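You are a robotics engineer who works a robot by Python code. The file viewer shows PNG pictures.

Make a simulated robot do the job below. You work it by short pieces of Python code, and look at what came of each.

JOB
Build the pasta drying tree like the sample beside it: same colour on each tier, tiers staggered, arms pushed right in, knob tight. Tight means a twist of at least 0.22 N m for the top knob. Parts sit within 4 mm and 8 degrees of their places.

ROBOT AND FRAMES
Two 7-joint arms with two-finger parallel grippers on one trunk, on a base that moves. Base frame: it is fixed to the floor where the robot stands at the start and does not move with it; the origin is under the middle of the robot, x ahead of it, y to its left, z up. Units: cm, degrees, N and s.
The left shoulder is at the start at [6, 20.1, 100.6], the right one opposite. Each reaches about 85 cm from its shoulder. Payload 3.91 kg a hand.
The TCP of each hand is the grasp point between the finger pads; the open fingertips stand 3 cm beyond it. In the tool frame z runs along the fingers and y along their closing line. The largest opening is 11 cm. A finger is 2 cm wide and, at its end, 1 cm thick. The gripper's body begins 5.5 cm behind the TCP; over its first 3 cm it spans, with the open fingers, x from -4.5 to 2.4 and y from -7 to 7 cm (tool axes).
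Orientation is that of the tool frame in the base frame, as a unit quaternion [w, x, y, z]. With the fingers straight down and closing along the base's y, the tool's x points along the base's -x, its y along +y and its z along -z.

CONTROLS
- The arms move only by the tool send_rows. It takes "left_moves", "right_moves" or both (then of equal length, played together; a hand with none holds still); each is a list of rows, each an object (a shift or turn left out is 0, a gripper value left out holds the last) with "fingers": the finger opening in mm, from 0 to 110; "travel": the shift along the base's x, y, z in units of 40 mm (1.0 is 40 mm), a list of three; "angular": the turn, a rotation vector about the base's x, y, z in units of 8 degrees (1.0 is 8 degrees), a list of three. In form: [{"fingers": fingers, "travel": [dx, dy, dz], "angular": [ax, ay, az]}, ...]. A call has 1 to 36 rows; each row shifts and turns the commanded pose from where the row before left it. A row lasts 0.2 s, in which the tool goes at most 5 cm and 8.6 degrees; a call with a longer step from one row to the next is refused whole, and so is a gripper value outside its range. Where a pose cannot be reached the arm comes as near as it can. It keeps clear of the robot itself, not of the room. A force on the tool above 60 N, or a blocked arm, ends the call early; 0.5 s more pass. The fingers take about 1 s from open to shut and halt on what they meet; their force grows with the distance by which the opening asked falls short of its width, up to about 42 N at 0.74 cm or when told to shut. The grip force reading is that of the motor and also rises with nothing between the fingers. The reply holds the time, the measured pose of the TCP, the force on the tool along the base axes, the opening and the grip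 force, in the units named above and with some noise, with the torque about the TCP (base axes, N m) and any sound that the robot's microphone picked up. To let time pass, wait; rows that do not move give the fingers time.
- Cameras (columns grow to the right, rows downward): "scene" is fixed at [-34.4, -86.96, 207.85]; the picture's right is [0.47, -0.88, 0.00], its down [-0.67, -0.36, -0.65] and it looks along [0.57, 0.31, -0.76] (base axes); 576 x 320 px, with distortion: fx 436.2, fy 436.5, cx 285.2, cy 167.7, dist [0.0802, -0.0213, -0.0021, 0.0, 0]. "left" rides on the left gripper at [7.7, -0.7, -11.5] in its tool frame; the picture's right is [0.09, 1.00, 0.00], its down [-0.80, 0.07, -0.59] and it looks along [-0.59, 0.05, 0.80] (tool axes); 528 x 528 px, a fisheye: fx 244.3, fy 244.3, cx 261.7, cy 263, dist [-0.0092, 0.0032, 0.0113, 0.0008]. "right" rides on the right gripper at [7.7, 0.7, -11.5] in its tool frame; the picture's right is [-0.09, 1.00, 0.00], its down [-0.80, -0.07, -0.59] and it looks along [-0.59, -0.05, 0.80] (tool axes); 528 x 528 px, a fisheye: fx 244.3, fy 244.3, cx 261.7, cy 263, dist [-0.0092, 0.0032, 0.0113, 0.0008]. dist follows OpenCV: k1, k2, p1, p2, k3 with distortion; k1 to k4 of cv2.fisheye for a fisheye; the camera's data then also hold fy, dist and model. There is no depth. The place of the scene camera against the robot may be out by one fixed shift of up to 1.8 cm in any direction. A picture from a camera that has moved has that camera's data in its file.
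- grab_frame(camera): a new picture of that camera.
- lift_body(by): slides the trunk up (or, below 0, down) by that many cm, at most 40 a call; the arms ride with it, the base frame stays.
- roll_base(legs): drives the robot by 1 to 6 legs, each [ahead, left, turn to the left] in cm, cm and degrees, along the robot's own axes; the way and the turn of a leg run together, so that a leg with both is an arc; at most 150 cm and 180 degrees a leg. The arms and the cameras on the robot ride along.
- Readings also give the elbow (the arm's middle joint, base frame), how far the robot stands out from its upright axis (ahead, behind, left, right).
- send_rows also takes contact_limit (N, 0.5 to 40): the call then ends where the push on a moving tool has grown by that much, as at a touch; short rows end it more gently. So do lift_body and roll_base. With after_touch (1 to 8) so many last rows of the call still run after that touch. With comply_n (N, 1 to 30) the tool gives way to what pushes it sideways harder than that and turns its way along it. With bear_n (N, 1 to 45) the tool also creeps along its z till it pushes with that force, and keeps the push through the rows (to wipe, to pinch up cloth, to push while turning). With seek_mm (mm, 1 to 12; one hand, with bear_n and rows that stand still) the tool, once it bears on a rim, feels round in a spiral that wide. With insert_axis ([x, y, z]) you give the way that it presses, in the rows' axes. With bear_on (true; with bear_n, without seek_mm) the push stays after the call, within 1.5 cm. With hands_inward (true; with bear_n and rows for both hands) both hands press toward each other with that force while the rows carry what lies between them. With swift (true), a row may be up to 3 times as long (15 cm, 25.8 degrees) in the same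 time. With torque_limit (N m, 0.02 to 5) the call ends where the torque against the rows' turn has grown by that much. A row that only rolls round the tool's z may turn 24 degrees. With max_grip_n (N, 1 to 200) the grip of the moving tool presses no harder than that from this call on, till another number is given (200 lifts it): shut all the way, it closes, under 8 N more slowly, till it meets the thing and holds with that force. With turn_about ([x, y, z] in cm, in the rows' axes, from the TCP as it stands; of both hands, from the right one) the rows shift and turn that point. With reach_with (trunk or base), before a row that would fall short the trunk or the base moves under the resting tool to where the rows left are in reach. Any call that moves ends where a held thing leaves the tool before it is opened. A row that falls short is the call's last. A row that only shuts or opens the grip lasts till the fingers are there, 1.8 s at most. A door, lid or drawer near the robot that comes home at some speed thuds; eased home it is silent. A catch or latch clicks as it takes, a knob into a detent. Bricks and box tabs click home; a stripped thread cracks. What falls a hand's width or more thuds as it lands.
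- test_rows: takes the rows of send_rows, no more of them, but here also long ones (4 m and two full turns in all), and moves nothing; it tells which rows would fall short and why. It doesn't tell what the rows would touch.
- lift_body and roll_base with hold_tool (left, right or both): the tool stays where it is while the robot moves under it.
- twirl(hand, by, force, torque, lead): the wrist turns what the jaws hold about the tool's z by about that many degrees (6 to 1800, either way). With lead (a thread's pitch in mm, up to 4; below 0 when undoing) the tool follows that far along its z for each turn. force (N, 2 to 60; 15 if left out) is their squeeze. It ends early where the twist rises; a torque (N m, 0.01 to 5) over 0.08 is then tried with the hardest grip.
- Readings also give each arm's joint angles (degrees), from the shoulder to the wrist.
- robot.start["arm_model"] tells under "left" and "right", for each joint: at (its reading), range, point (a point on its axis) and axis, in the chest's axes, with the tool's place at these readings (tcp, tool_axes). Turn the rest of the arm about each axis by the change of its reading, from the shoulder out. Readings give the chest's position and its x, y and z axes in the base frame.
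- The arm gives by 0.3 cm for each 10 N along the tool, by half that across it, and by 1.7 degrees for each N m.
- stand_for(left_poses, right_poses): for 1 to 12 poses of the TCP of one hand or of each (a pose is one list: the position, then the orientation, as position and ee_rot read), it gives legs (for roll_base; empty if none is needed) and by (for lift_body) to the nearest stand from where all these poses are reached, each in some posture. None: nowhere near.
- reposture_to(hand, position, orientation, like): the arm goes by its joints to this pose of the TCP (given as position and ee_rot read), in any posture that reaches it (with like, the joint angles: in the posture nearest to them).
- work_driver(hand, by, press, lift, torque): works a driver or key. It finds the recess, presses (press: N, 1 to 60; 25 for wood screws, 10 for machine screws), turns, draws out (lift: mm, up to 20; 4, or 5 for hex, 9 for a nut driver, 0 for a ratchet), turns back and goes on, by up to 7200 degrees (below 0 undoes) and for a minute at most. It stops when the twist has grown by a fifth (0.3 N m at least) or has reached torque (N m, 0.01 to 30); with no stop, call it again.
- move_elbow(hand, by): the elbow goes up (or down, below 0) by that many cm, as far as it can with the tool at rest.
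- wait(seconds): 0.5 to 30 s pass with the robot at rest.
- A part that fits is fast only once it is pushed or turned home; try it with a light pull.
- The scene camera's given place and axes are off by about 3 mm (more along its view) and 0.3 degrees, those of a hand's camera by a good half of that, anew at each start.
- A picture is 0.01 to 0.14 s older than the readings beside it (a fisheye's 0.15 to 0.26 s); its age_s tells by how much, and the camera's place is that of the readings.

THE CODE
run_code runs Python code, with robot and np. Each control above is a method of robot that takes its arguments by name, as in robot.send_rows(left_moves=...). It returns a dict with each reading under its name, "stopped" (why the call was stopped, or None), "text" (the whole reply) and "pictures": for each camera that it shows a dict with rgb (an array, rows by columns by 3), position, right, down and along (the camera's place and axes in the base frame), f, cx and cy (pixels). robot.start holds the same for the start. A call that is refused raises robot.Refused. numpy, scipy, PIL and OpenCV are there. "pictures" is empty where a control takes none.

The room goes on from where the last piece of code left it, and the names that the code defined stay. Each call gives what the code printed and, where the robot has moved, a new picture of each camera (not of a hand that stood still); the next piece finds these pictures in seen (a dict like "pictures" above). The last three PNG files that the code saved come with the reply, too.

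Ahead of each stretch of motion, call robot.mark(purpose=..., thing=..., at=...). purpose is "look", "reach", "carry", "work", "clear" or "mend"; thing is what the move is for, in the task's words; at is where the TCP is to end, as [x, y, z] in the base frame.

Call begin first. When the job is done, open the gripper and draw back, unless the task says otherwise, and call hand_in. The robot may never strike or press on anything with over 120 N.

Request:
begin()

```text
The code runs in /workdir/runs/start0.
clock: 0.0
left_position: [33.4, 27.04, 104.56]
left_ee_rot: [0.0, 0.0, 1.0, 0.001]
left_wrist_force: [0.9, -0.8, 0.4]
left_ft_torque: [-0.01, 0.01, 0.0]
left_finger_gap: 10.98
left_gripper_force: 0.0
left_joint angles: [-4.8, -4.6, -0.8, 109.8, -20.6, 77.1, 9.0]
left_elbow: [3.34, 31.74, 132.35]
right_position: [18.18, -56.78, 100.67]
right_ee_rot: [0.001, 0.001, 1.0, 0.0]
right_wrist_force: [-0.1, 1.0, 0.2]
right_ft_torque: [0.02, 0.0, 0.02]
right_finger_gap: 10.99
right_gripper_force: 0.1
right_joint angles: [42.5, -2.5, -22.5, 95.7, -9.9, 68.6, -62.9]
right_elbow: [5.24, -30.75, 132.64]
trunk travel left (down, up): [-45.0, 14.0]
robot x, y, heading: [0.02, -0.13, -0.3]
stands out: [37.9, 28.7, 38.4, 63.7]
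chest position: [0.08, -0.04, 100.49]
chest axes: [[1.0, 0.0, -0.0006], [0.0, 1.0, 0.0004], [0.0006, -0.0004, 1.0]]
at 0 s; pictures: scene, right, left
```

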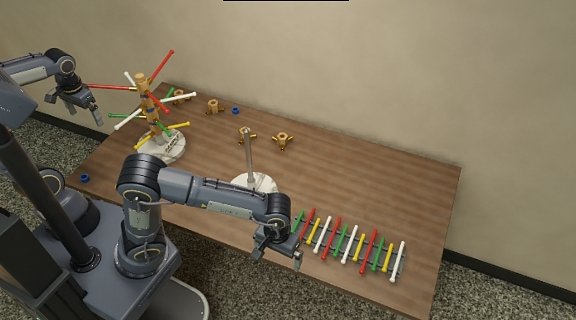

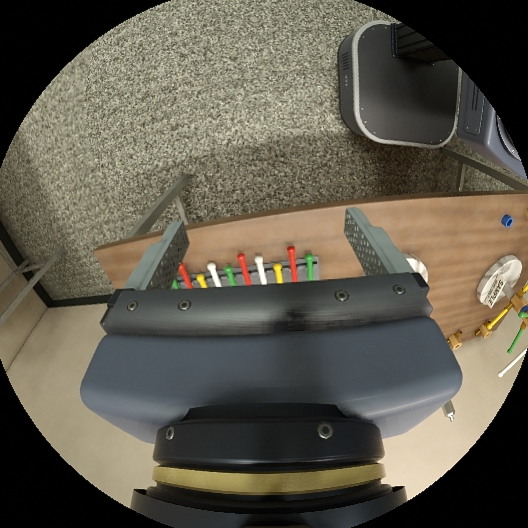

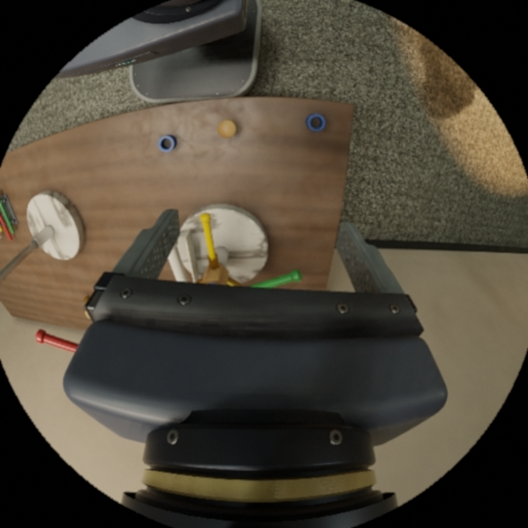

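```python
import cv2, json
from PIL import Image
print(robot.start.keys())
for k,v in robot.start.items():
    if k not in('pictures',): print(k, v)
P=robot.start['pictures']
for c in P:
    print(c,{k:v for k,v in P[c].items() if k!='rgb'})
def save(im,name,box=None,s=3):
    if box is not None:
        im=im[box[1]:box[3],box[0]:box[2]]
    im=cv2.resize(im,None,fx=s,fy=s,interpolation=cv2.INTER_CUBIC)
    Image.fromarray(im).save(name)
save(P['scene']['rgb'],'a.png',(70,35,310,205),6)
save(P['scene']['rgb'],'b.png',(220,150,440,310),6)
```

```text
dict_keys(['stopped', 'text', 'clock', 'left_position', 'left_ee_rot', 'left_wrist_force', 'left_ft_torque', 'left_finger_gap', 'left_gripper_force', 'left_joint angles', 'left_elbow', 'right_position', 'right_ee_rot', 'right_wrist_force', 'right_ft_torque', 'right_finger_gap', 'right_gripper_force', 'right_joint angles', 'right_elbow', 'trunk travel left (down, up)', 'robot x, y, heading', 'stands out', 'chest position', 'chest axes', 'pictures', 'arm_model'])
stopped None
text clock: 0.0
left_position: [33.4, 27.04, 104.56]
left_ee_rot: [0.0, 0.0, 1.0, 0.001]
left_wrist_force: [0.9, -0.8, 0.4]
left_ft_torque: [-0.01, 0.01, 0.0]
left_finger_gap: 10.98
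left_gripper_force: 0.0
left_joint angles: [-4.8, -4.6, -0.8, 109.8, -20.6, 77.1, 9.0]
left_elbow: [3.34, 31.74, 132.35]
right_position: [18.18, -56.78, 100.67]
right_ee_rot: [0.001, 0.001, 1.0, 0.0]
right_wrist_force: [-0.1, 1.0, 0.2]
right_ft_torque: [0.02, 0.0, 0.02]
right_finger_gap: 10.99
right_gripper_force: 0.1
right_joint angles: [42.5, -2.5, -22.5, 95.7, -9.9, 68.6, -62.9]
right_elbow: [5.24, -30.75, 132.64]
trunk travel left (down, up): [-45.0, 14.0]
robot x, y, heading: [0.02, -0.13, -0.3]
stands out: [37.9, 28.7, 38.4, 63.7]
chest position: [0.08, -0.04, 100.49]
chest axes: [[1.0, 0.0, -0.0006], [0.0, 1.0, 0.0004], [0.0006, -0.0004, 1.0]]
clock 0.0
left_position [33.4, 27.04, 104.56]
left_ee_rot [0.0, 0.0, 1.0, 0.001]
left_wrist_force [0.9, -0.8, 0.4]
left_ft_torque [-0.01, 0.01, 0.0]
left_finger_gap 10.98
left_gripper_force 0.0
left_joint angles [-4.8, -4.6, -0.8, 109.8, -20.6, 77.1, 9.0]
left_elbow [3.34, 31.74, 132.35]
right_position [18.18, -56.78, 100.67]
right_ee_rot [0.001, 0.001, 1.0, 0.0]
right_wrist_force [-0.1, 1.0, 0.2]
right_ft_torque [0.02, 0.0, 0.02]
right_finger_gap 10.99
right_gripper_force 0.1
right_joint angles [42.5, -2.5, -22.5, 95.7, -9.9, 68.6, -62.9]
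right_elbow [5.24, -30.75, 132.64]
trunk travel left (down, up) [-45.0, 14.0]
robot x, y, heading [0.02, -0.13, -0.3]
stands out [37.9, 28.7, 38.4, 63.7]
chest position [0.08, -0.04, 100.49]
chest axes [[1.0, 0.0, -0.0006], [0.0, 1.0, 0.0004], [0.0006, -0.0004, 1.0]]
arm_model {'left': {'at': [-4.79, -4.6, -0.81, 109.8, -20.6, 77.1, 9.04], 'range': [[-129.0, 129.0], [-84.0, 118.0], [-147.0, 147.0], [2.0, 152.0], [-164.0, 164.0], [-115.0, 115.0], [-172.0, 172.0]], 'point': [[5.94, 14.66, -15.1], [5.93, 20.19, 0.02], [5.12, 23.72, 9.49], [3.22, 31.96, 31.58], [12.83, 30.43, 29.36], [33.26, 27.18, 24.64], [33.26, 27.18, 17.64]], 'axis': [[-0.0006, 0.3433, 0.9392], [0.0838, 0.9359, -0.3421], [0.0804, -0.3485, -0.9339], [0.0698, 0.9366, -0.3435], [-0.9628, 0.1534, 0.2226], [0.1572, 0.9876, -0.0005], [-0.0007, 0.0006, 1.0]], 'slides': [False, False, False, False, False, False, False], 'tcp': [33.27, 27.17, 4.14], 'tool_axes': [[-1.0, 0.0001, -0.0007], [0.0001, 1.0, -0.0006], [0.0007, -0.0006, -1.0]]}, 'right': {'at': [42.5, -2.49, -22.48, 95.67, -9.94, 68.57, -62.94], 'range': [[-129.0, 129.0], [-84.0, 118.0], [-147.0, 147.0], [2.0, 152.0], [-164.0, 164.0], [-115.0, 115.0], [-172.0, 172.0]], 'point': [[5.94, -14.58, -15.09], [5.93, -20.1, 0.04], [5.6, -23.29, 9.65], [4.83, -30.73, 32.1], [9.06, -39.01, 28.46], [18.05, -56.6, 20.72], [18.06, -56.6, 13.72]], 'axis': [[0.0006, 0.3425, -0.9395], [0.6754, 0.6927, 0.253], [-0.0326, -0.3146, 0.9487], [0.9057, 0.392, 0.1611], [0.4238, -0.8291, -0.3647], [0.8905, 0.4549, 0.0004], [0.0007, -0.0004, -1.0]], 'slides': [False, False, False, False, False, False, False], 'tcp': [18.07, -56.61, 0.22], 'tool_axes': [[-1.0, 0.0, -0.0007], [0.0, 1.0, -0.0004], [0.0007, -0.0004, -1.0]]}}
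scene {'position': array([-34.4 , -86.96, 207.85]), 'right': array([ 0.4719, -0.8817,  0.    ]), 'down': array([-0.6688, -0.358 , -0.6515]), 'along': array([ 0.5744,  0.3075, -0.7586]), 'f': 436.2, 'cx': 285.2, 'cy': 167.7, 'fy': 436.5, 'dist': array([ 0.0802, -0.0213, -0.0021,  0.    ,  0.    ]), 'model': 'radial', 'age_s': 0.07}
right {'position': array([ 10.45, -56.01, 112.09]), 'right': array([ 8.96e-02,  9.96e-01, -3.00e-04]), 'down': array([ 0.8019, -0.072 ,  0.5931]), 'along': array([ 0.5907, -0.0534, -0.8051]), 'f': 244.3, 'cx': 261.7, 'cy': 263.0, 'fy': 244.3, 'dist': array([-0.0092,  0.0032,  0.0113,  0.0008]), 'model': 'fisheye', 'age_s': 0.205}
left {'position': array([ 25.87,  26.45, 116.26]), 'right': array([-0.0883,  0.9961,  0.0016]), 'down': array([0.8007, 0.07  , 0.5949]), 'along': array([ 0.5925,  0.0538, -0.8037]), 'f': 244.3, 'cx': 261.7, 'cy': 263.0, 'fy': 244.3, 'dist': array([-0.0092,  0.0032,  0.0113,  0.0008]), 'model': 'fisheye', 'age_s': 0.2}
at 0 s; pictures: a.png, b.png
```

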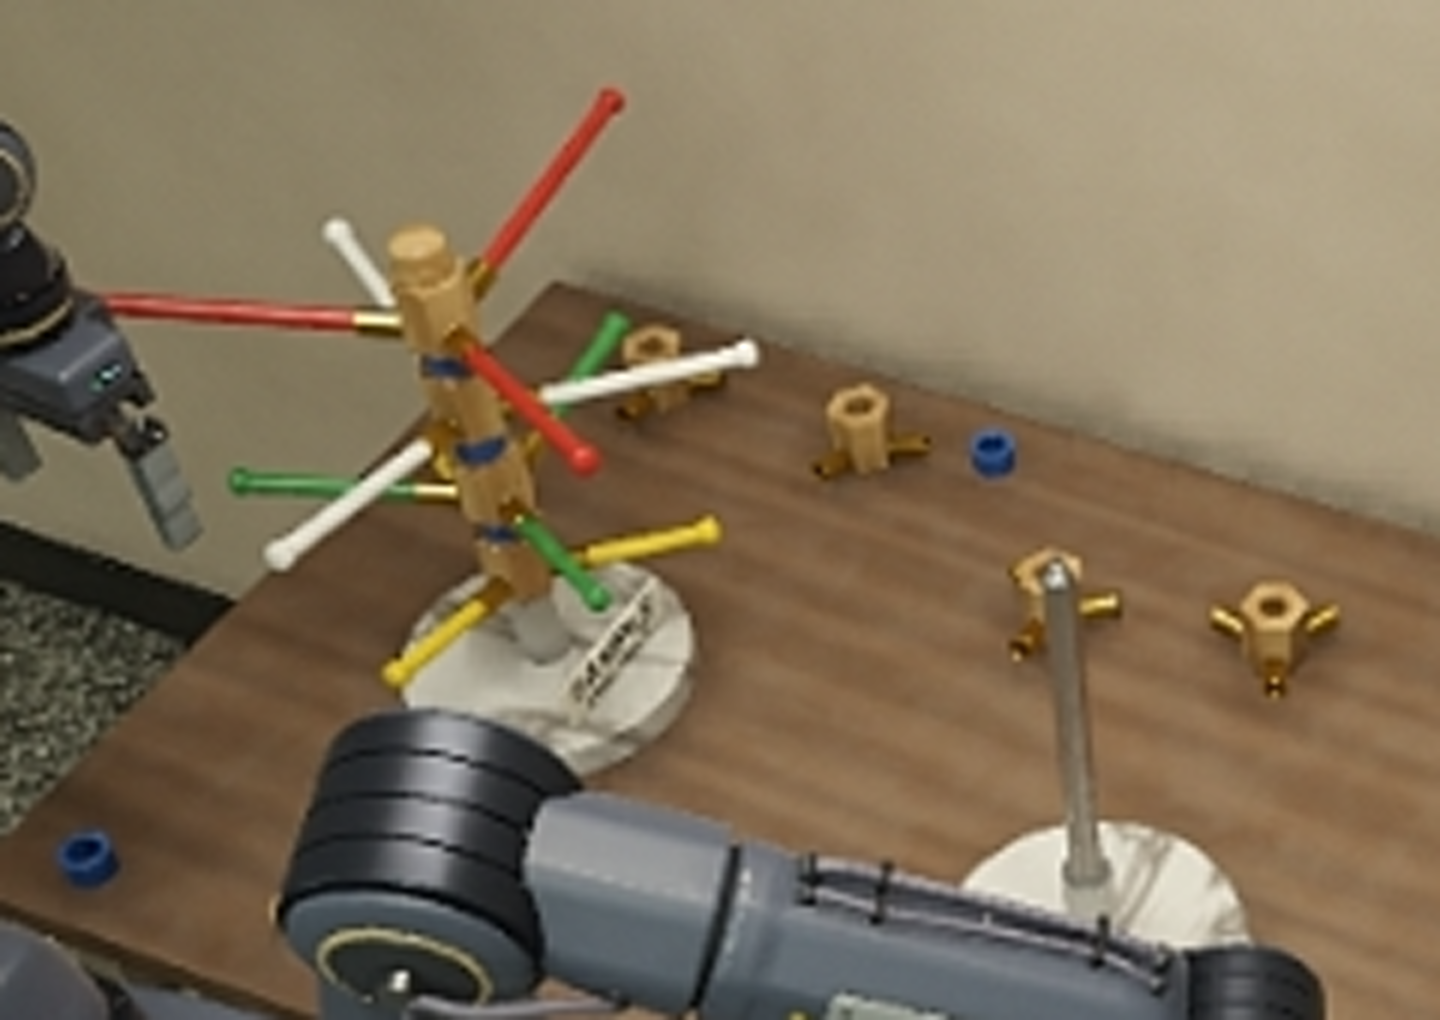

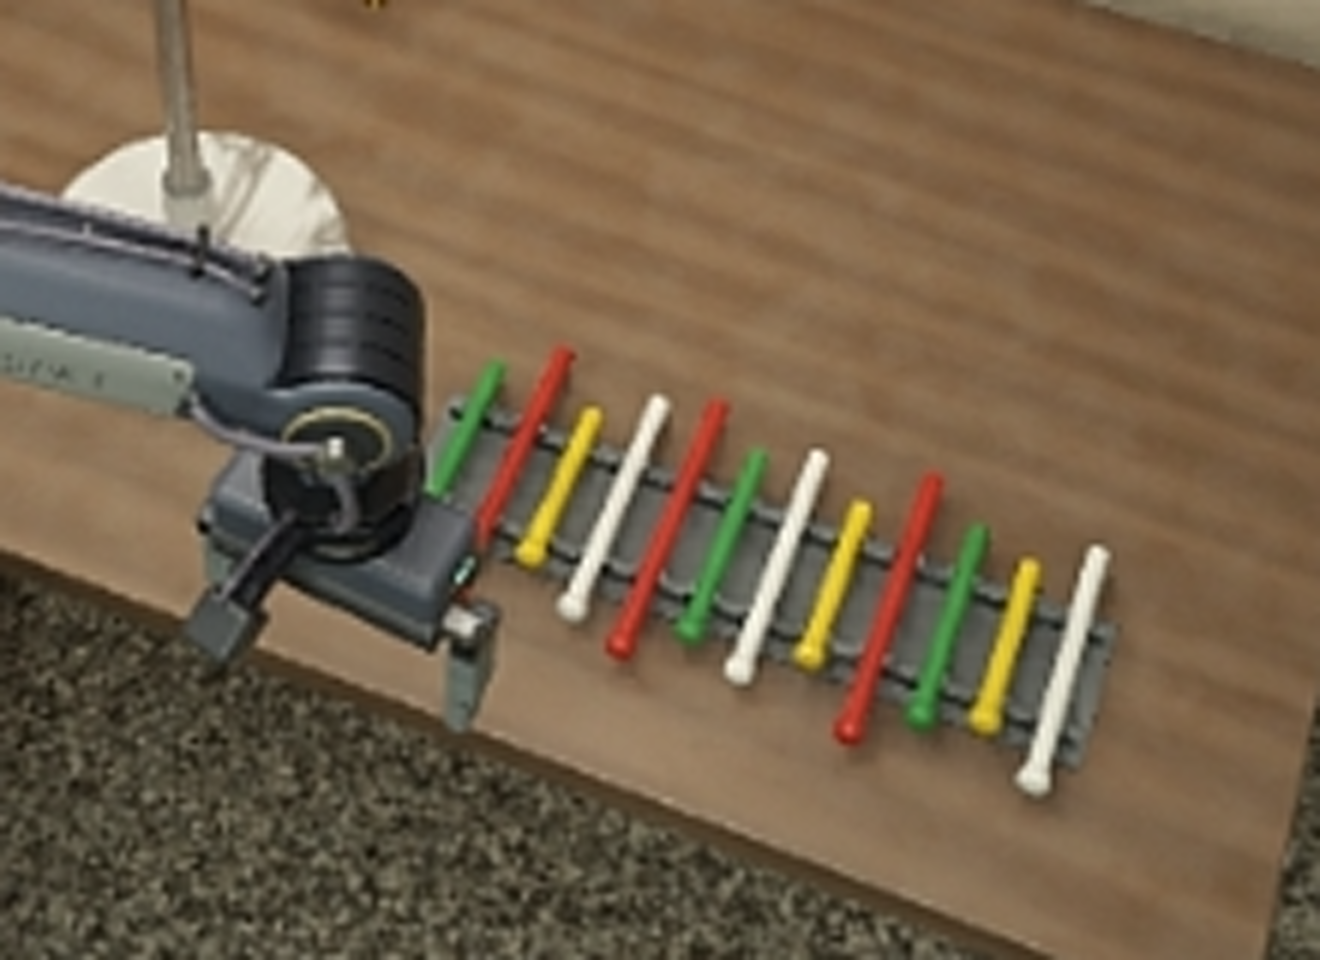

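```python
def grab(cam,n=1):
    fr=[robot.grab_frame(camera=cam)['pictures'][cam] for _ in range(n)]
    p=dict(fr[-1]); p['rgb']=np.mean([f['rgb'].astype(float) for f in fr],0).round().astype(np.uint8)
    for k in('position','right','down','along'):
        p[k]=np.mean([f[k] for f in fr],0)
    return p
S0=grab('scene',6); L0=grab('left',6); R0=grab('right',6)
save(L0['rgb'],'a.png',(0,80,380,380),4)
save(R0['rgb'],'b.png',(150,190,528,430),4)
save(S0['rgb'],'c.png',(90,40,210,175),9)
```

```text
at 0 s; pictures: a.png, b.png, c.png
```

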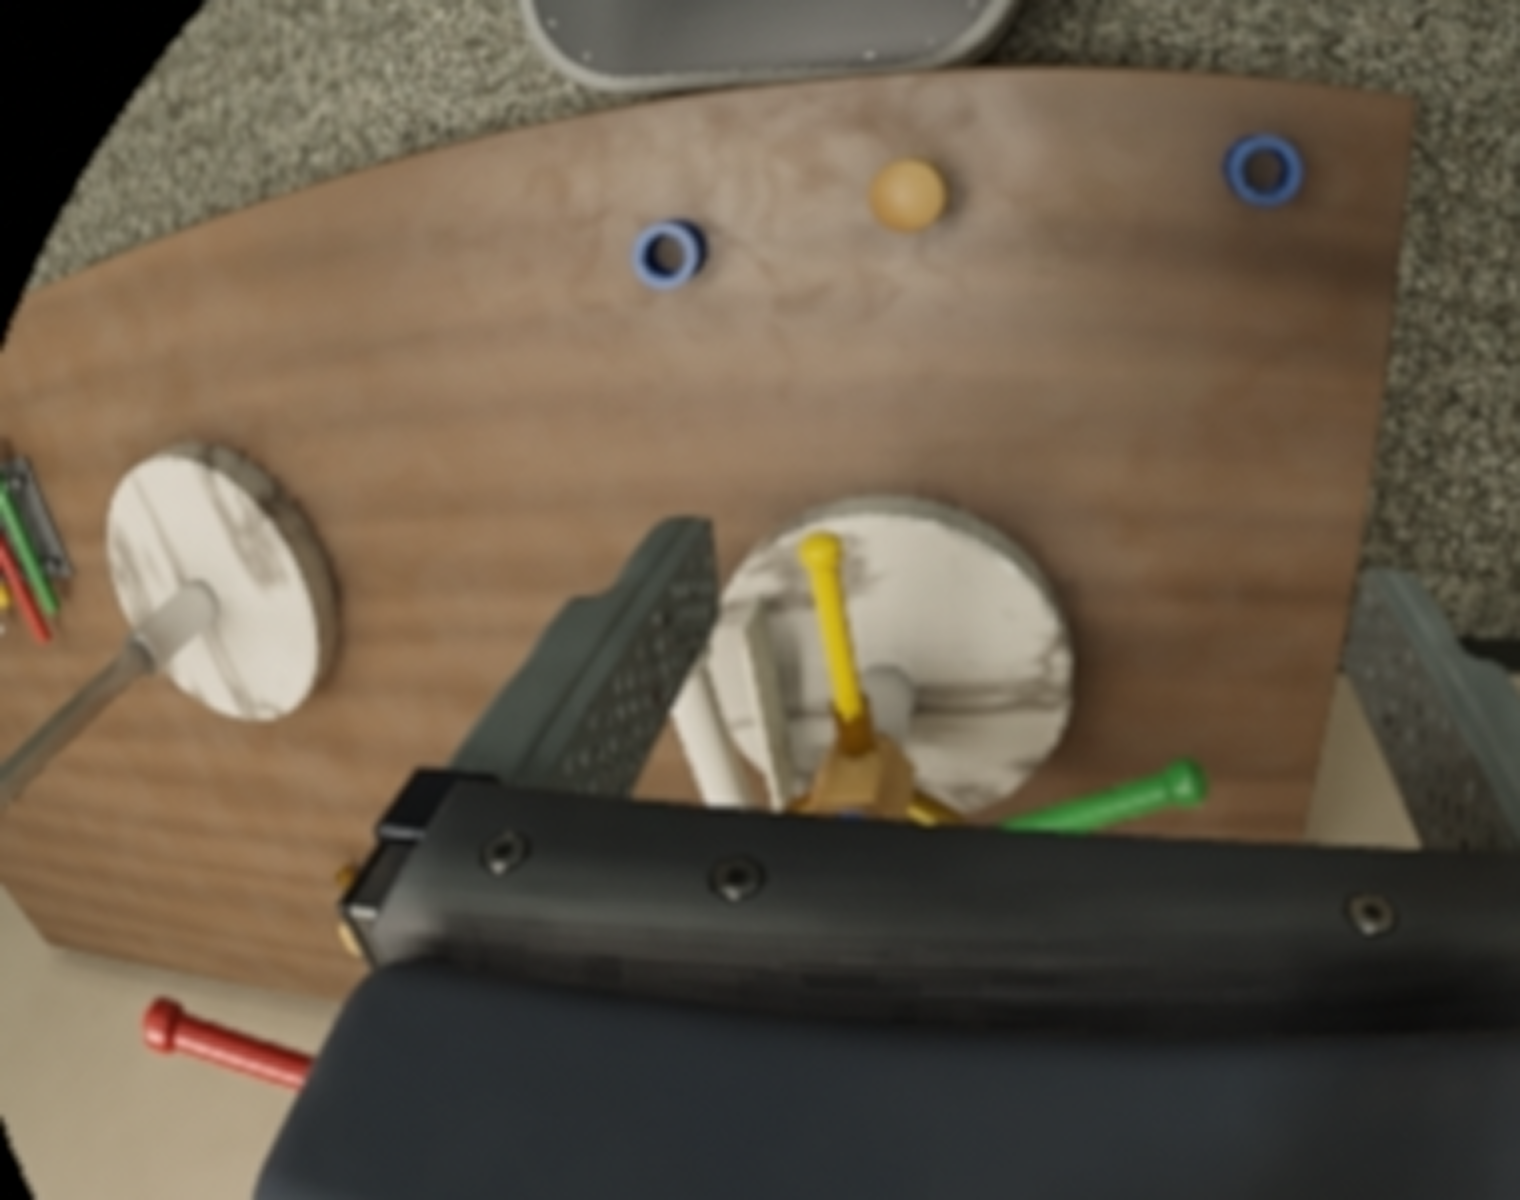

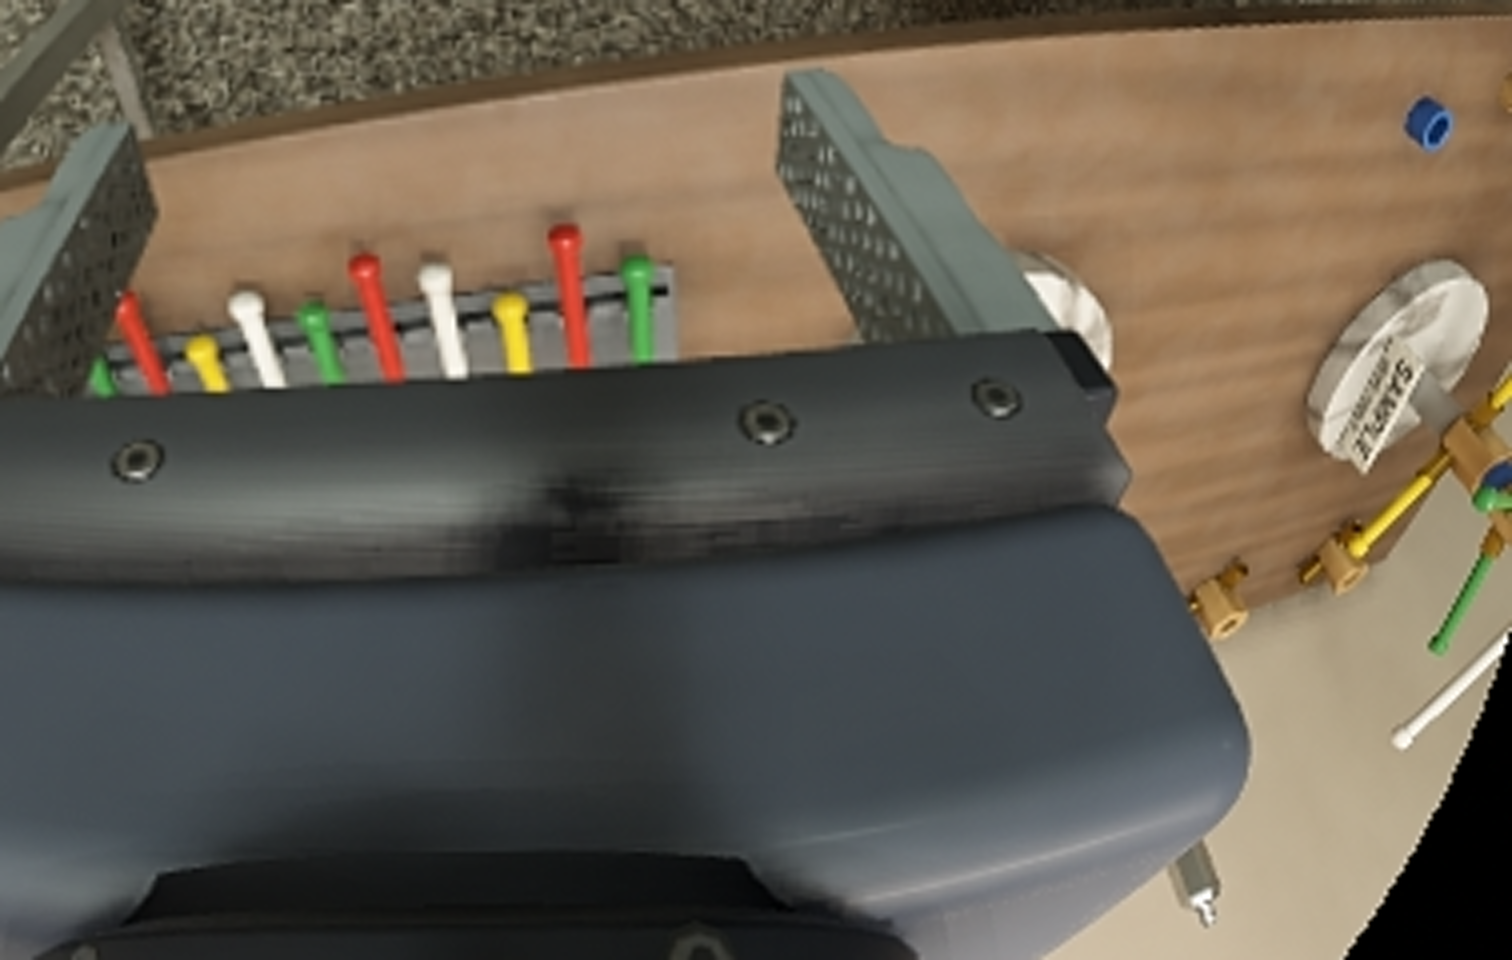

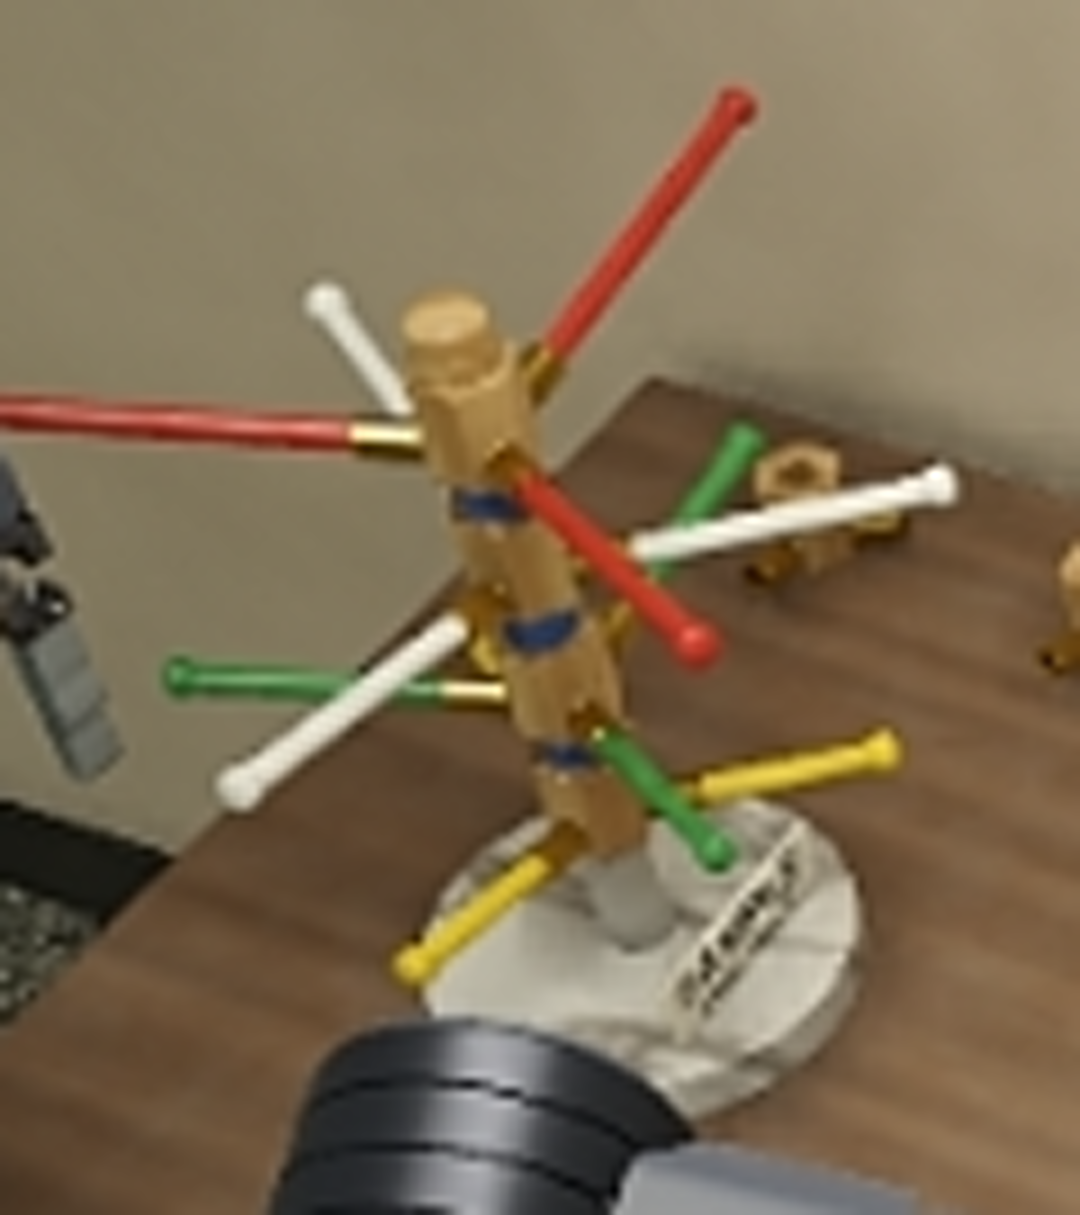

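```python
from scipy.spatial.transform import Rotation as Rot
from scipy.optimize import least_squares
np.set_printoptions(precision=2,suppress=True,linewidth=150)
def KM(p): return np.array([[p['f'],0,p['cx']],[0,p.get('fy',p['f']),p['cy']],[0,0,1.]])
def CR(p):
    M=np.array([p['right'],p['down'],p['along']]).T
    u,s,v=np.linalg.svd(M); return u@v
def ray(p,uv):
    uv=np.array(uv,float)
    if p['model']=='fisheye':
        x=(uv[0]-p['cx'])/p['f']; y=(uv[1]-p['cy'])/p['fy']; td=np.hypot(x,y); k=p['dist']; t=td
        for _ in range(30): t=td/(1+k[0]*t**2+k[1]*t**4+k[2]*t**6+k[3]*t**8)
        d=np.array([np.sin(t)*x/max(td,1e-9),np.sin(t)*y/max(td,1e-9),np.cos(t)])
    else:
        n=cv2.undistortPoints(uv.reshape(1,1,2),KM(p),np.array(p['dist']))[0,0]; d=np.array([n[0],n[1],1.])
    d=CR(p)@d; return np.array(p['position'],float),d/np.linalg.norm(d)
def proj(p,X):
    X=np.atleast_2d(np.array(X,float)); c=(X-p['position'])@CR(p)
    if p['model']=='fisheye':
        r=np.hypot(c[:,0],c[:,1]); t=np.arctan2(r,c[:,2]); k=p['dist']; td=t*(1+k[0]*t**2+k[1]*t**4+k[2]*t**6+k[3]*t**8)
        s=td/np.maximum(r,1e-9)
        return np.c_[p['cx']+p['f']*s*c[:,0],p['cy']+p['fy']*s*c[:,1]]
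    return cv2.projectPoints(c,np.zeros(3),np.zeros(3),KM(p),np.array(p['dist']))[0][:,0]
def onz(p,uv,z):
    o,d=ray(p,uv); return o+d*(z-o[2])/d[2]
def tri(*obs):
    A=np.zeros((3,3));b=np.zeros(3); rs=[ray(p,uv) for p,uv in obs]
    for o,d in rs:
        M=np.eye(3)-np.outer(d,d);A+=M;b+=M@o
    X=np.linalg.solve(A,b)
    return X,[round(float(np.linalg.norm(np.cross(X-o,d))),2) for o,d in rs]
def U(x,y,box,s): return ((x+.5)/s-.5+box[0],(y+.5)/s-.5+box[1])
l=lambda x,y:(L0,U(x,y,(0,80),4)); r=lambda x,y:(R0,U(x,y,(150,190),4)); sc=lambda x,y:(S0,U(x,y,(90,40),9))
sa=lambda x,y:(S0,U(x,y,(70,35),6)); sb=lambda x,y:(S0,U(x,y,(220,150),6))
print('ring2 top',tri(l(665,257),r(1436,128)))
print('ring1 top',tri(l(1264,170),sa(86,850)))
print('yellow tip',tri(l(821,553),sc(413,965)))
print('green tip',tri(l(1186,784),sc(180,678)))
print('red tip',tri(l(163,1025),sc(695,643)))
print('yellow2',tri(r(1358,547),sc(882,750)))
print('green2',tri(r(1439,645),sc(742,440)))
print('white2',tri(r(1402,738),sc(938,484)))
print('green3',tri(r(1488,498),sc(714,851)))
print('posttop',tri(r(1210,920),sa(1055,567)))
print('hub a',tri(r(1352,576),sa(653,343)))
print('hub b',tri(r(1230,622),sa(858,404)))
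print('arm yellow',tri(r(511,308),sb(531,551)))
print('arm white',tri(r(436,278),sb(573,606)))
print('arm red',tri(r(365,268),sb(621,645)))
print('collar',tri(l(140,655),sb(186,178)))
print('tab corner',tri(l(1416,97),l(1416,97),sa(-100,800)) if 0 else '')
```

```text
ring2 top (array([32.61,  9.37, 71.6 ]), [0.33, 0.33])
ring1 top (array([26.95, 36.26, 72.01]), [0.35, 0.35])
yellow tip (array([41.84, 19.49, 83.84]), [0.29, 0.29])
green tip (array([45.49, 32.75, 91.57]), [0.2, 0.2])
red tip (array([ 46.33,   2.51, 105.73]), [0.01, 0.01])
yellow2 (array([63.22, 11.01, 82.29]), [0.11, 0.11])
green2 (array([71.25, 23.22, 89.77]), [0.12, 0.12])
white2 (array([66.05,  6.89, 97.46]), [0.14, 0.14])
green3 (array([48.85,  7.55, 89.97]), [0.04, 0.04])
posttop (array([ 51.31, -26.31, 106.21]), [0.18, 0.18])
hub a (array([85.03, 34.41, 73.48]), [0.16, 0.16])
hub b (array([86.97, 16.29, 73.34]), [0.03, 0.03])
arm yellow (array([ 42.13, -55.4 ,  70.87]), [0.19, 0.19])
arm white (array([ 39.94, -59.21,  70.79]), [0.22, 0.22])
arm red (array([ 38.84, -62.8 ,  70.99]), [0.21, 0.21])
collar (array([ 51.15, -26.42,  80.27]), [0.13, 0.13])
tab corner
at 0 s; pictures: none, as the robot has not moved
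```

```python
S0=grab('scene',16)
save(S0['rgb'],'a.png',(165,80,245,125),18)
save(S0['rgb'],'b.png',(230,118,302,160),20)
save(R0['rgb'],'c.png',(430,290,528,430),10)
for n,uv in dict(c1=(163,81),c2=(461,167),c3=(429,319),c4=(67,182)).items(): print(n,onz(S0,uv,69))
for n,a in dict(hc=sa(1048,570),hd=sa(1275,603),ring3=sa(993,443)).items(): print(n,onz(*a,73.4),onz(*a,71))
print(onz(*l(1416,97),69.5),onz(*l(700,85),69.5),onz(*l(30,297),69.5),onz(*l(908,195),72))
```

```text
c1 [92.18 50.08 69.  ]
c2 [105.43 -94.86  69.  ]
c3 [  36.2  -101.27   69.  ]
c4 [22.69 42.82 69.  ]
hc [78.33 -6.25 73.4 ] [80.35 -4.81 71.  ]
hd [ 83.2  -22.48  73.4 ] [ 85.3  -21.33  71.  ]
ring3 [88.11  4.67 73.4 ] [90.29  6.3  71.  ]
[22.24 43.34 69.5 ] [24.73 10.32 69.5 ] [ 30.05 -41.57  69.5 ] [29.99 20.76 72.  ]
at 0 s; pictures: a.png, b.png, c.png
```

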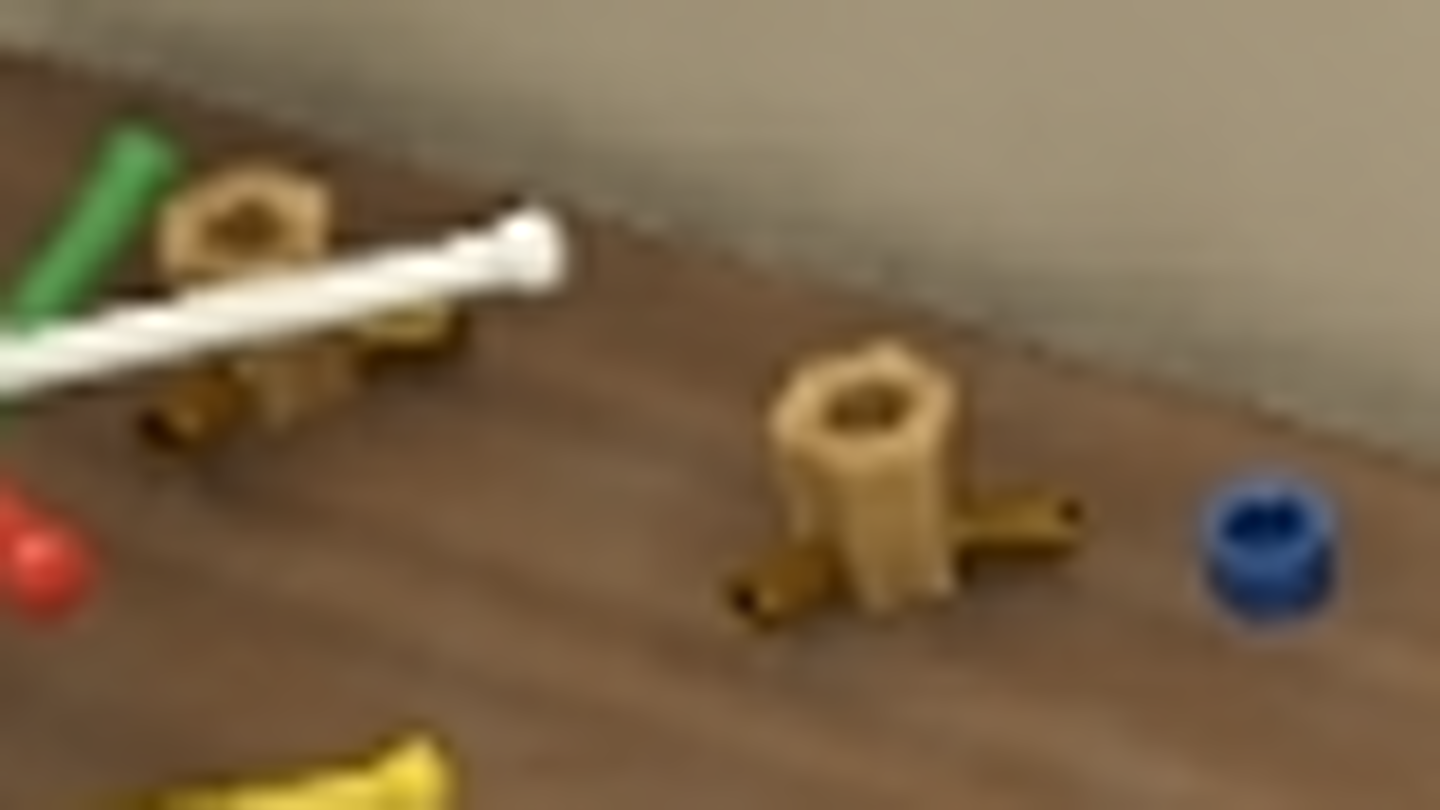

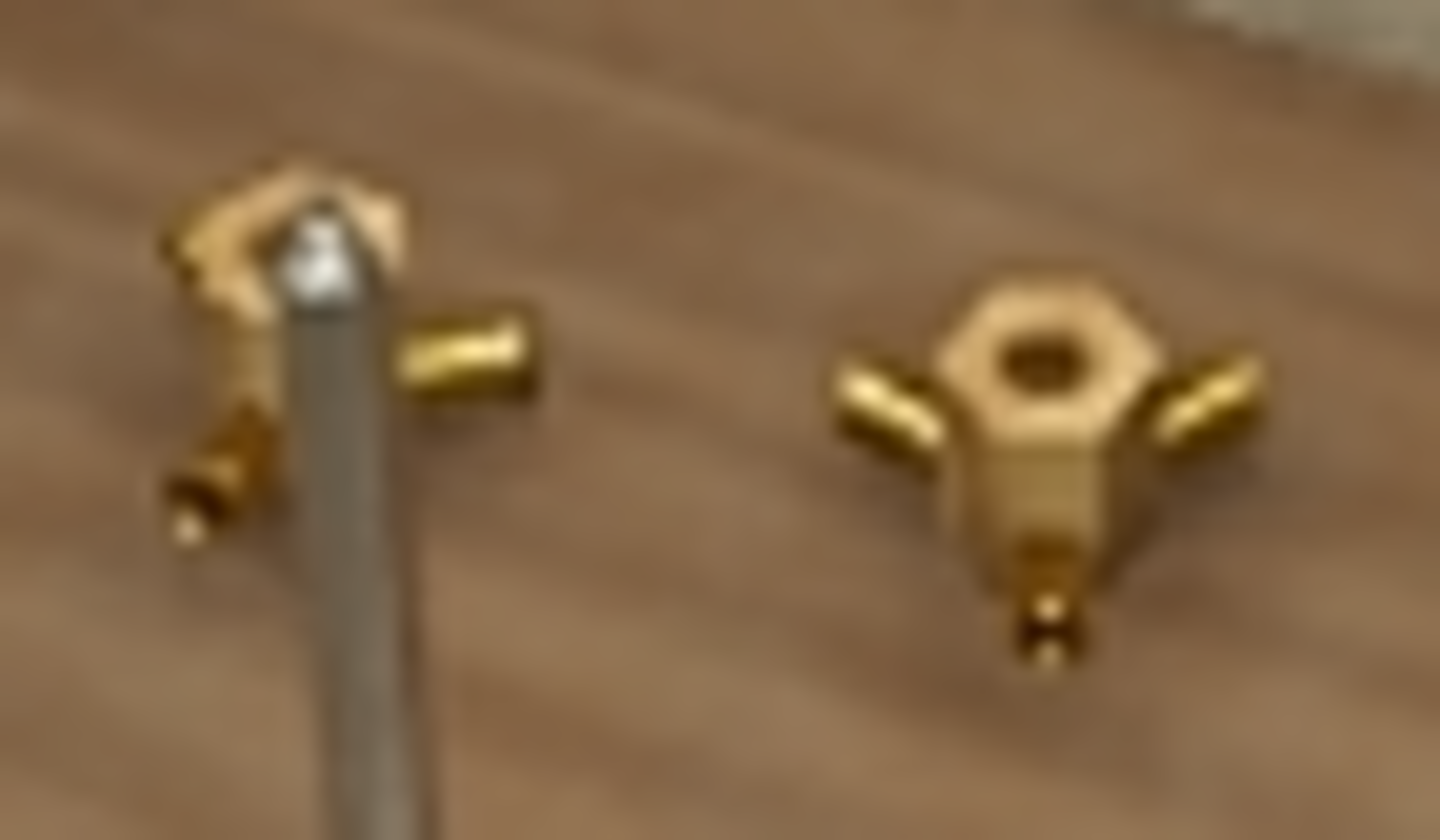

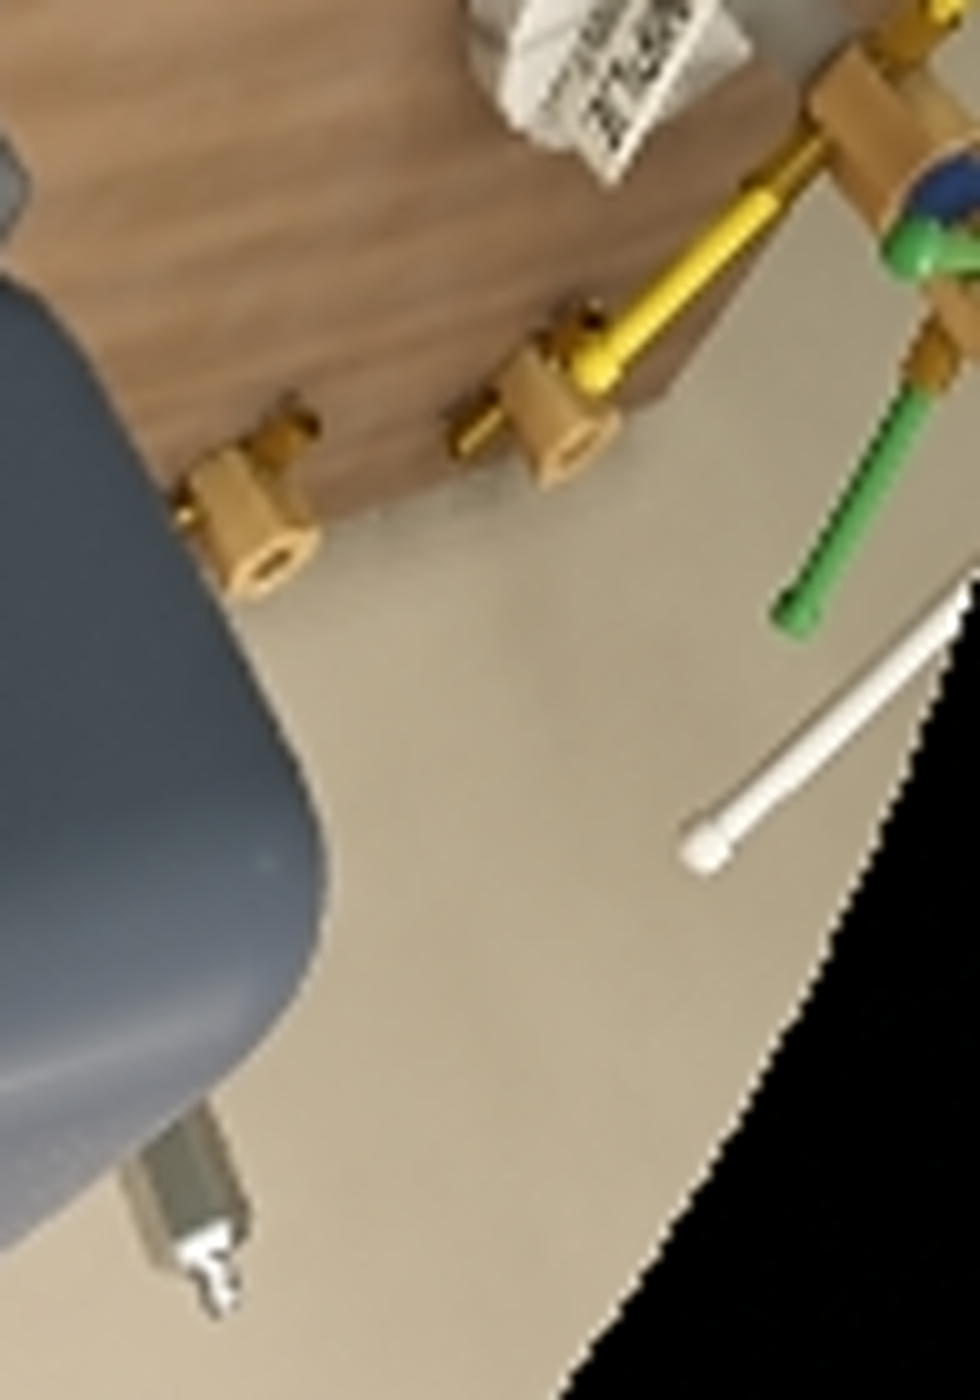

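```python
# obs: cam,uv,tier,k,kind
obs=[]
def A(o,t,k,kind): obs.append((o[0],np.array(o[1]),t,k,kind))
# azimuth index k: az = yaw+60*k ; k=0 ~ 180deg (yellow near)
A(sc(413,965),0,0,'t');A(sc(882,750),0,2,'t');A(l(821,553),0,0,'t');A(r(1358,547),0,2,'t')
A(sc(180,678),1,5,'t');A(sc(742,440),1,3,'t');A(sc(714,851),1,1,'t');A(l(1186,784),1,5,'t');A(r(1439,645),1,3,'t');A(r(1488,498),1,1,'t')
A(sc(325,302),2,4,'t');A(sc(938,484),2,2,'t');A(sc(238,788),2,0,'t');A(r(1402,738),2,2,'t')
A(sc(735,103),3,3,'t');A(sc(695,643),3,1,'t');A(l(163,1025),3,1,'t')
A(sc(352,437),3,5,'m');A(sc(553,355),3,3,'m');A(sc(462,625),2,0,'m');A(sc(635,548),2,2,'m');A(sc(445,692),1,5,'m');A(sc(545,865),0,0,'m');A(sc(700,788),0,2,'m')
A(l(850,712),0,0,'m');A(r(1427,481),0,2,'m');A(r(1489,555),1,3,'m')
pairs=[(l(1264,170),sa(86,850)),(r(1210,920),sa(1055,567)),(r(511,308),sb(531,551)),(r(436,278),sb(573,606)),(r(365,268),sb(621,645)),(r(1352,576),sa(653,343)),(r(1230,622),sa(858,404))]
def shifted(p,d):
    q=dict(p); q['position']=np.array(p['position'])+d; return q
def spt(x,t,k,kind):
    cx,cy,yaw,pit,z0,dz=x[:6]; Ls=x[6:10]; m=x[10]
    a=np.radians(yaw+60*k); s=Ls[t] if kind=='t' else m; p=np.radians(pit)
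    return np.array([cx+s*np.cos(p)*np.cos(a),cy+s*np.cos(p)*np.sin(a),z0+dz*t+s*np.sin(p)])
def res(x):
    out=[];Ss=shifted(S0,x[11:14])
    for p,uv,t,k,kind in obs:
        q=Ss if p['model']=='radial' else p
        out+=list(proj(q,spt(x,t,k,kind))[0]-uv)
    return np.r_[out,x[11:14]*0.1]
o=least_squares(res,[54.5,19.5,185,12,81,7,12,15,17,19,4.7,0,0,0])
print(o.x,np.abs(o.fun).max(),o.fun.std()); SAMP=o.x.copy()
print(np.sqrt(np.diag(np.linalg.inv(o.jac.T@o.jac)))*o.fun.std())
Ss=shifted(S0,SAMP[11:14])
for a,b in pairs: print(tri(a,(Ss,b[1])))
print('knob top',[onz(Ss,sc(446,317)[1],z) for z in (106,107,108)])
```

```text
[ 55.31  20.43 184.84   9.69  80.81   7.06  12.97  15.53  17.96  20.55   4.68   1.38   0.64  -1.41] 1.8360296285482605 0.5389284444572944
[0.06 0.06 0.18 0.44 0.11 0.04 0.09 0.08 0.12 0.11 0.07 0.42 0.5  0.54]
(array([27.37, 36.03, 71.88]), [0.13, 0.13])
(array([ 51.43, -26.39, 106.21]), [0.04, 0.04])
(array([ 42.6 , -55.23,  70.63]), [0.47, 0.47])
(array([ 40.11, -59.07,  71.03]), [0.53, 0.53])
(array([ 38.86, -62.63,  71.48]), [0.53, 0.53])
(array([84.62, 33.56, 73.83]), [0.39, 0.39])
(array([86.74, 15.81, 73.55]), [0.22, 0.22])
knob top [array([ 57.23,  22.58, 106.  ]), array([ 56.33,  21.49, 107.  ]), array([ 55.43,  20.41, 108.  ])]
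at 0 s; pictures: none, as the robot has not moved
```

```python
AM=robot.start['arm_model']
def fk(hand,q,chest,CA=np.eye(3)):
    m=AM[hand]; R=np.eye(3); t=np.zeros(3); pts=[]; axs=[]
    for i in range(7):
        p=np.array(m['point'][i]); a=np.array(m['axis'][i]); a=a/np.linalg.norm(a)
        pts.append(R@p+t); axs.append(R@a)
        Ri=Rot.from_rotvec(a*np.radians(q[i]-m['at'][i])).as_matrix()
        t=R@(p-Ri@p)+t; R=R@Ri
    tcp=R@np.array(m['tcp'])+t; T=R@np.array(m['tool_axes']).T
    W=lambda v: CA@v+np.array(chest)
    return W(tcp),CA@T,np.array([W(p) for p in pts]),np.array([CA@a for a in axs])
def q2R(q): return Rot.from_quat([q[1],q[2],q[3],q[0]]).as_matrix()
def R2q(R):
    q=Rot.from_matrix(R).as_quat(); return [float(q[3]),float(q[0]),float(q[1]),float(q[2])]
def toolR(az,tilt,cam='top'):
    # az: horizontal direction the fingers point to; tilt from straight down; cam 'top': camera on the leading side, 'under': trailing side
    a=np.radians(az);t=np.radians(tilt)
    h=np.array([np.cos(a),np.sin(a),0]); z=h*np.sin(t)+np.array([0,0,-np.cos(t)])
    x=h*np.cos(t)+np.array([0,0,np.sin(t)])
    if cam!='top': x=-x
    return np.array([x,np.cross(z,x),z]).T
def ik(hand,p,R,chest,q0,CA=np.eye(3),it=80):
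    q=np.array(q0,float); rg=np.array(AM[hand]['range'])
    for _ in range(it):
        t,T,pts,ax=fk(hand,q,chest,CA)
        e=np.r_[np.array(p)-t,20*Rot.from_matrix(R@T.T).as_rotvec()]
        if np.linalg.norm(e)<0.02: break
        J=np.vstack([np.cross(ax,t-pts).T,20*ax.T])
        dq=J.T@np.linalg.solve(J@J.T+4*np.eye(6),e); dq=np.degrees(dq); dq*=min(1,15/np.abs(dq).max())
        q=np.clip(q+dq,rg[:,0]+2,rg[:,1]-2)
    return q,np.linalg.norm(e)
st=robot.start
for h in('left','right'): 
    t,T,pts,ax=fk(h,st[h+'_joint angles'],st['chest position']); print(t,pts[[1,3,5]],T)
print(toolR(0,0,'under'))
import inspect
print([m for m in dir(robot) if not m.startswith('_')])
# hub yaws from scene
S1=shifted(S0,SAMP[11:14])
za=lambda x,y:U(x,y,(165,80),18); zb=lambda x,y:U(x,y,(230,118),20)
for n,c,ms in [('a',za(243,228),[za(160,425),za(455,325)]),('b',za(865,408),[za(745,597),za(1072,515)]),('c',zb(295,243),[zb(190,500),zb(530,357),zb(178,245)]),('d',zb(1046,363),[zb(1048,630),zb(845,380),zb(1255,380)])]:
    C=onz(S1,c,73.7); print(n,C,[(round(np.degrees(np.arctan2(*(onz(S1,m,70.7)-C)[1::-1]))),round(np.linalg.norm((onz(S1,m,70.7)-C)[:2]),1)) for m in ms])
print('ring3',onz(S1,za(1265,520),70.8))
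```

```text
[ 33.35  27.12 104.63] [[  6.01  20.15 100.51]
 [  3.3   31.92 132.07]
 [ 33.34  27.13 125.13]] [[-1.  0.  0.]
 [ 0.  1. -0.]
 [-0. -0. -1.]]
[ 18.14 -56.62 100.7 ] [[  6.01 -20.14 100.53]
 [  4.91 -30.77 132.59]
 [ 18.12 -56.64 121.2 ]] [[-1.  0.  0.]
 [ 0.  1.  0.]
 [-0.  0. -1.]]
[[-1. -0.  0.]
 [-0.  1.  0.]
 [-0.  0. -1.]]
['Refused', 'start']
a [84.77 33.48 73.7 ] [(-178, np.float64(4.7)), (-64, np.float64(5.0))]
b [86.62 15.45 73.7 ] [(169, np.float64(4.8)), (-69, np.float64(5.0))]
c [78.24 -6.68 73.7 ] [(-176, np.float64(5.3)), (-67, np.float64(5.0)), (73, np.float64(4.2))]
d [ 82.72 -22.73  73.7 ] [(-151, np.float64(5.0)), (89, np.float64(5.1)), (-33, np.float64(5.2))]
ring3 [90.51  6.23 70.8 ]
at 0 s; pictures: none, as the robot has not moved
```

```python
def overlay(p,pts,name,box=None,s=3,lines=(),col=(255,0,255),rad=2):
    im=p['rgb']; box=box or (0,0,im.shape[1],im.shape[0])
    im=cv2.resize(im[box[1]:box[3],box[0]:box[2]],None,fx=s,fy=s,interpolation=cv2.INTER_CUBIC).copy()
    T=lambda X:(proj(p,X)-np.array(box[:2])+.5)*s-.5
    if len(pts):
        for u in T(pts): cv2.circle(im,(int(round(u[0])),int(round(u[1]))),rad,col,-1)
    for L in lines:
        cv2.polylines(im,[np.round(T(L)*16).astype(np.int32)],False,col,1,cv2.LINE_AA,4)
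    if name: Image.fromarray(im).save(name)
    return im
ls=[]
for h in('left','right'):
    t,T,pts,ax=fk(h,st[h+'_joint angles'],st['chest position']); ls.append(np.vstack([pts,t]))
ls.append(np.array([[0,0,0],[0,0,100.]]));ls.append(np.array([[0,0,0],[30,0,0.]]))
overlay(S1,np.vstack(ls),'a.png',(0,0,330,320),4,ls)
save(R0['rgb'],'b.png',(320,0,528,220),5)
save(L0['rgb'],'c.png',(40,0,300,120),5)
Rg=toolR(-90,55)
print(robot.stand_for(left_poses=[[84.8,35,74]+R2q(Rg)]))
print(robot.test_rows(left_moves=[dict(travel=[2,2,2])]))
```

```text
{'stopped': None, 'text': 'legs: [[52.5, 75.0, 0.0]]\nby: -10.0', 'legs': [[52.5, 75.0, 0.0]], 'by': -10.0, 'pictures': {}}
{'stopped': None, 'text': 'every row is in reach', 'every row is in reach': '', 'pictures': {}}
at 0 s; pictures: scene, a.png, b.png, c.png
```

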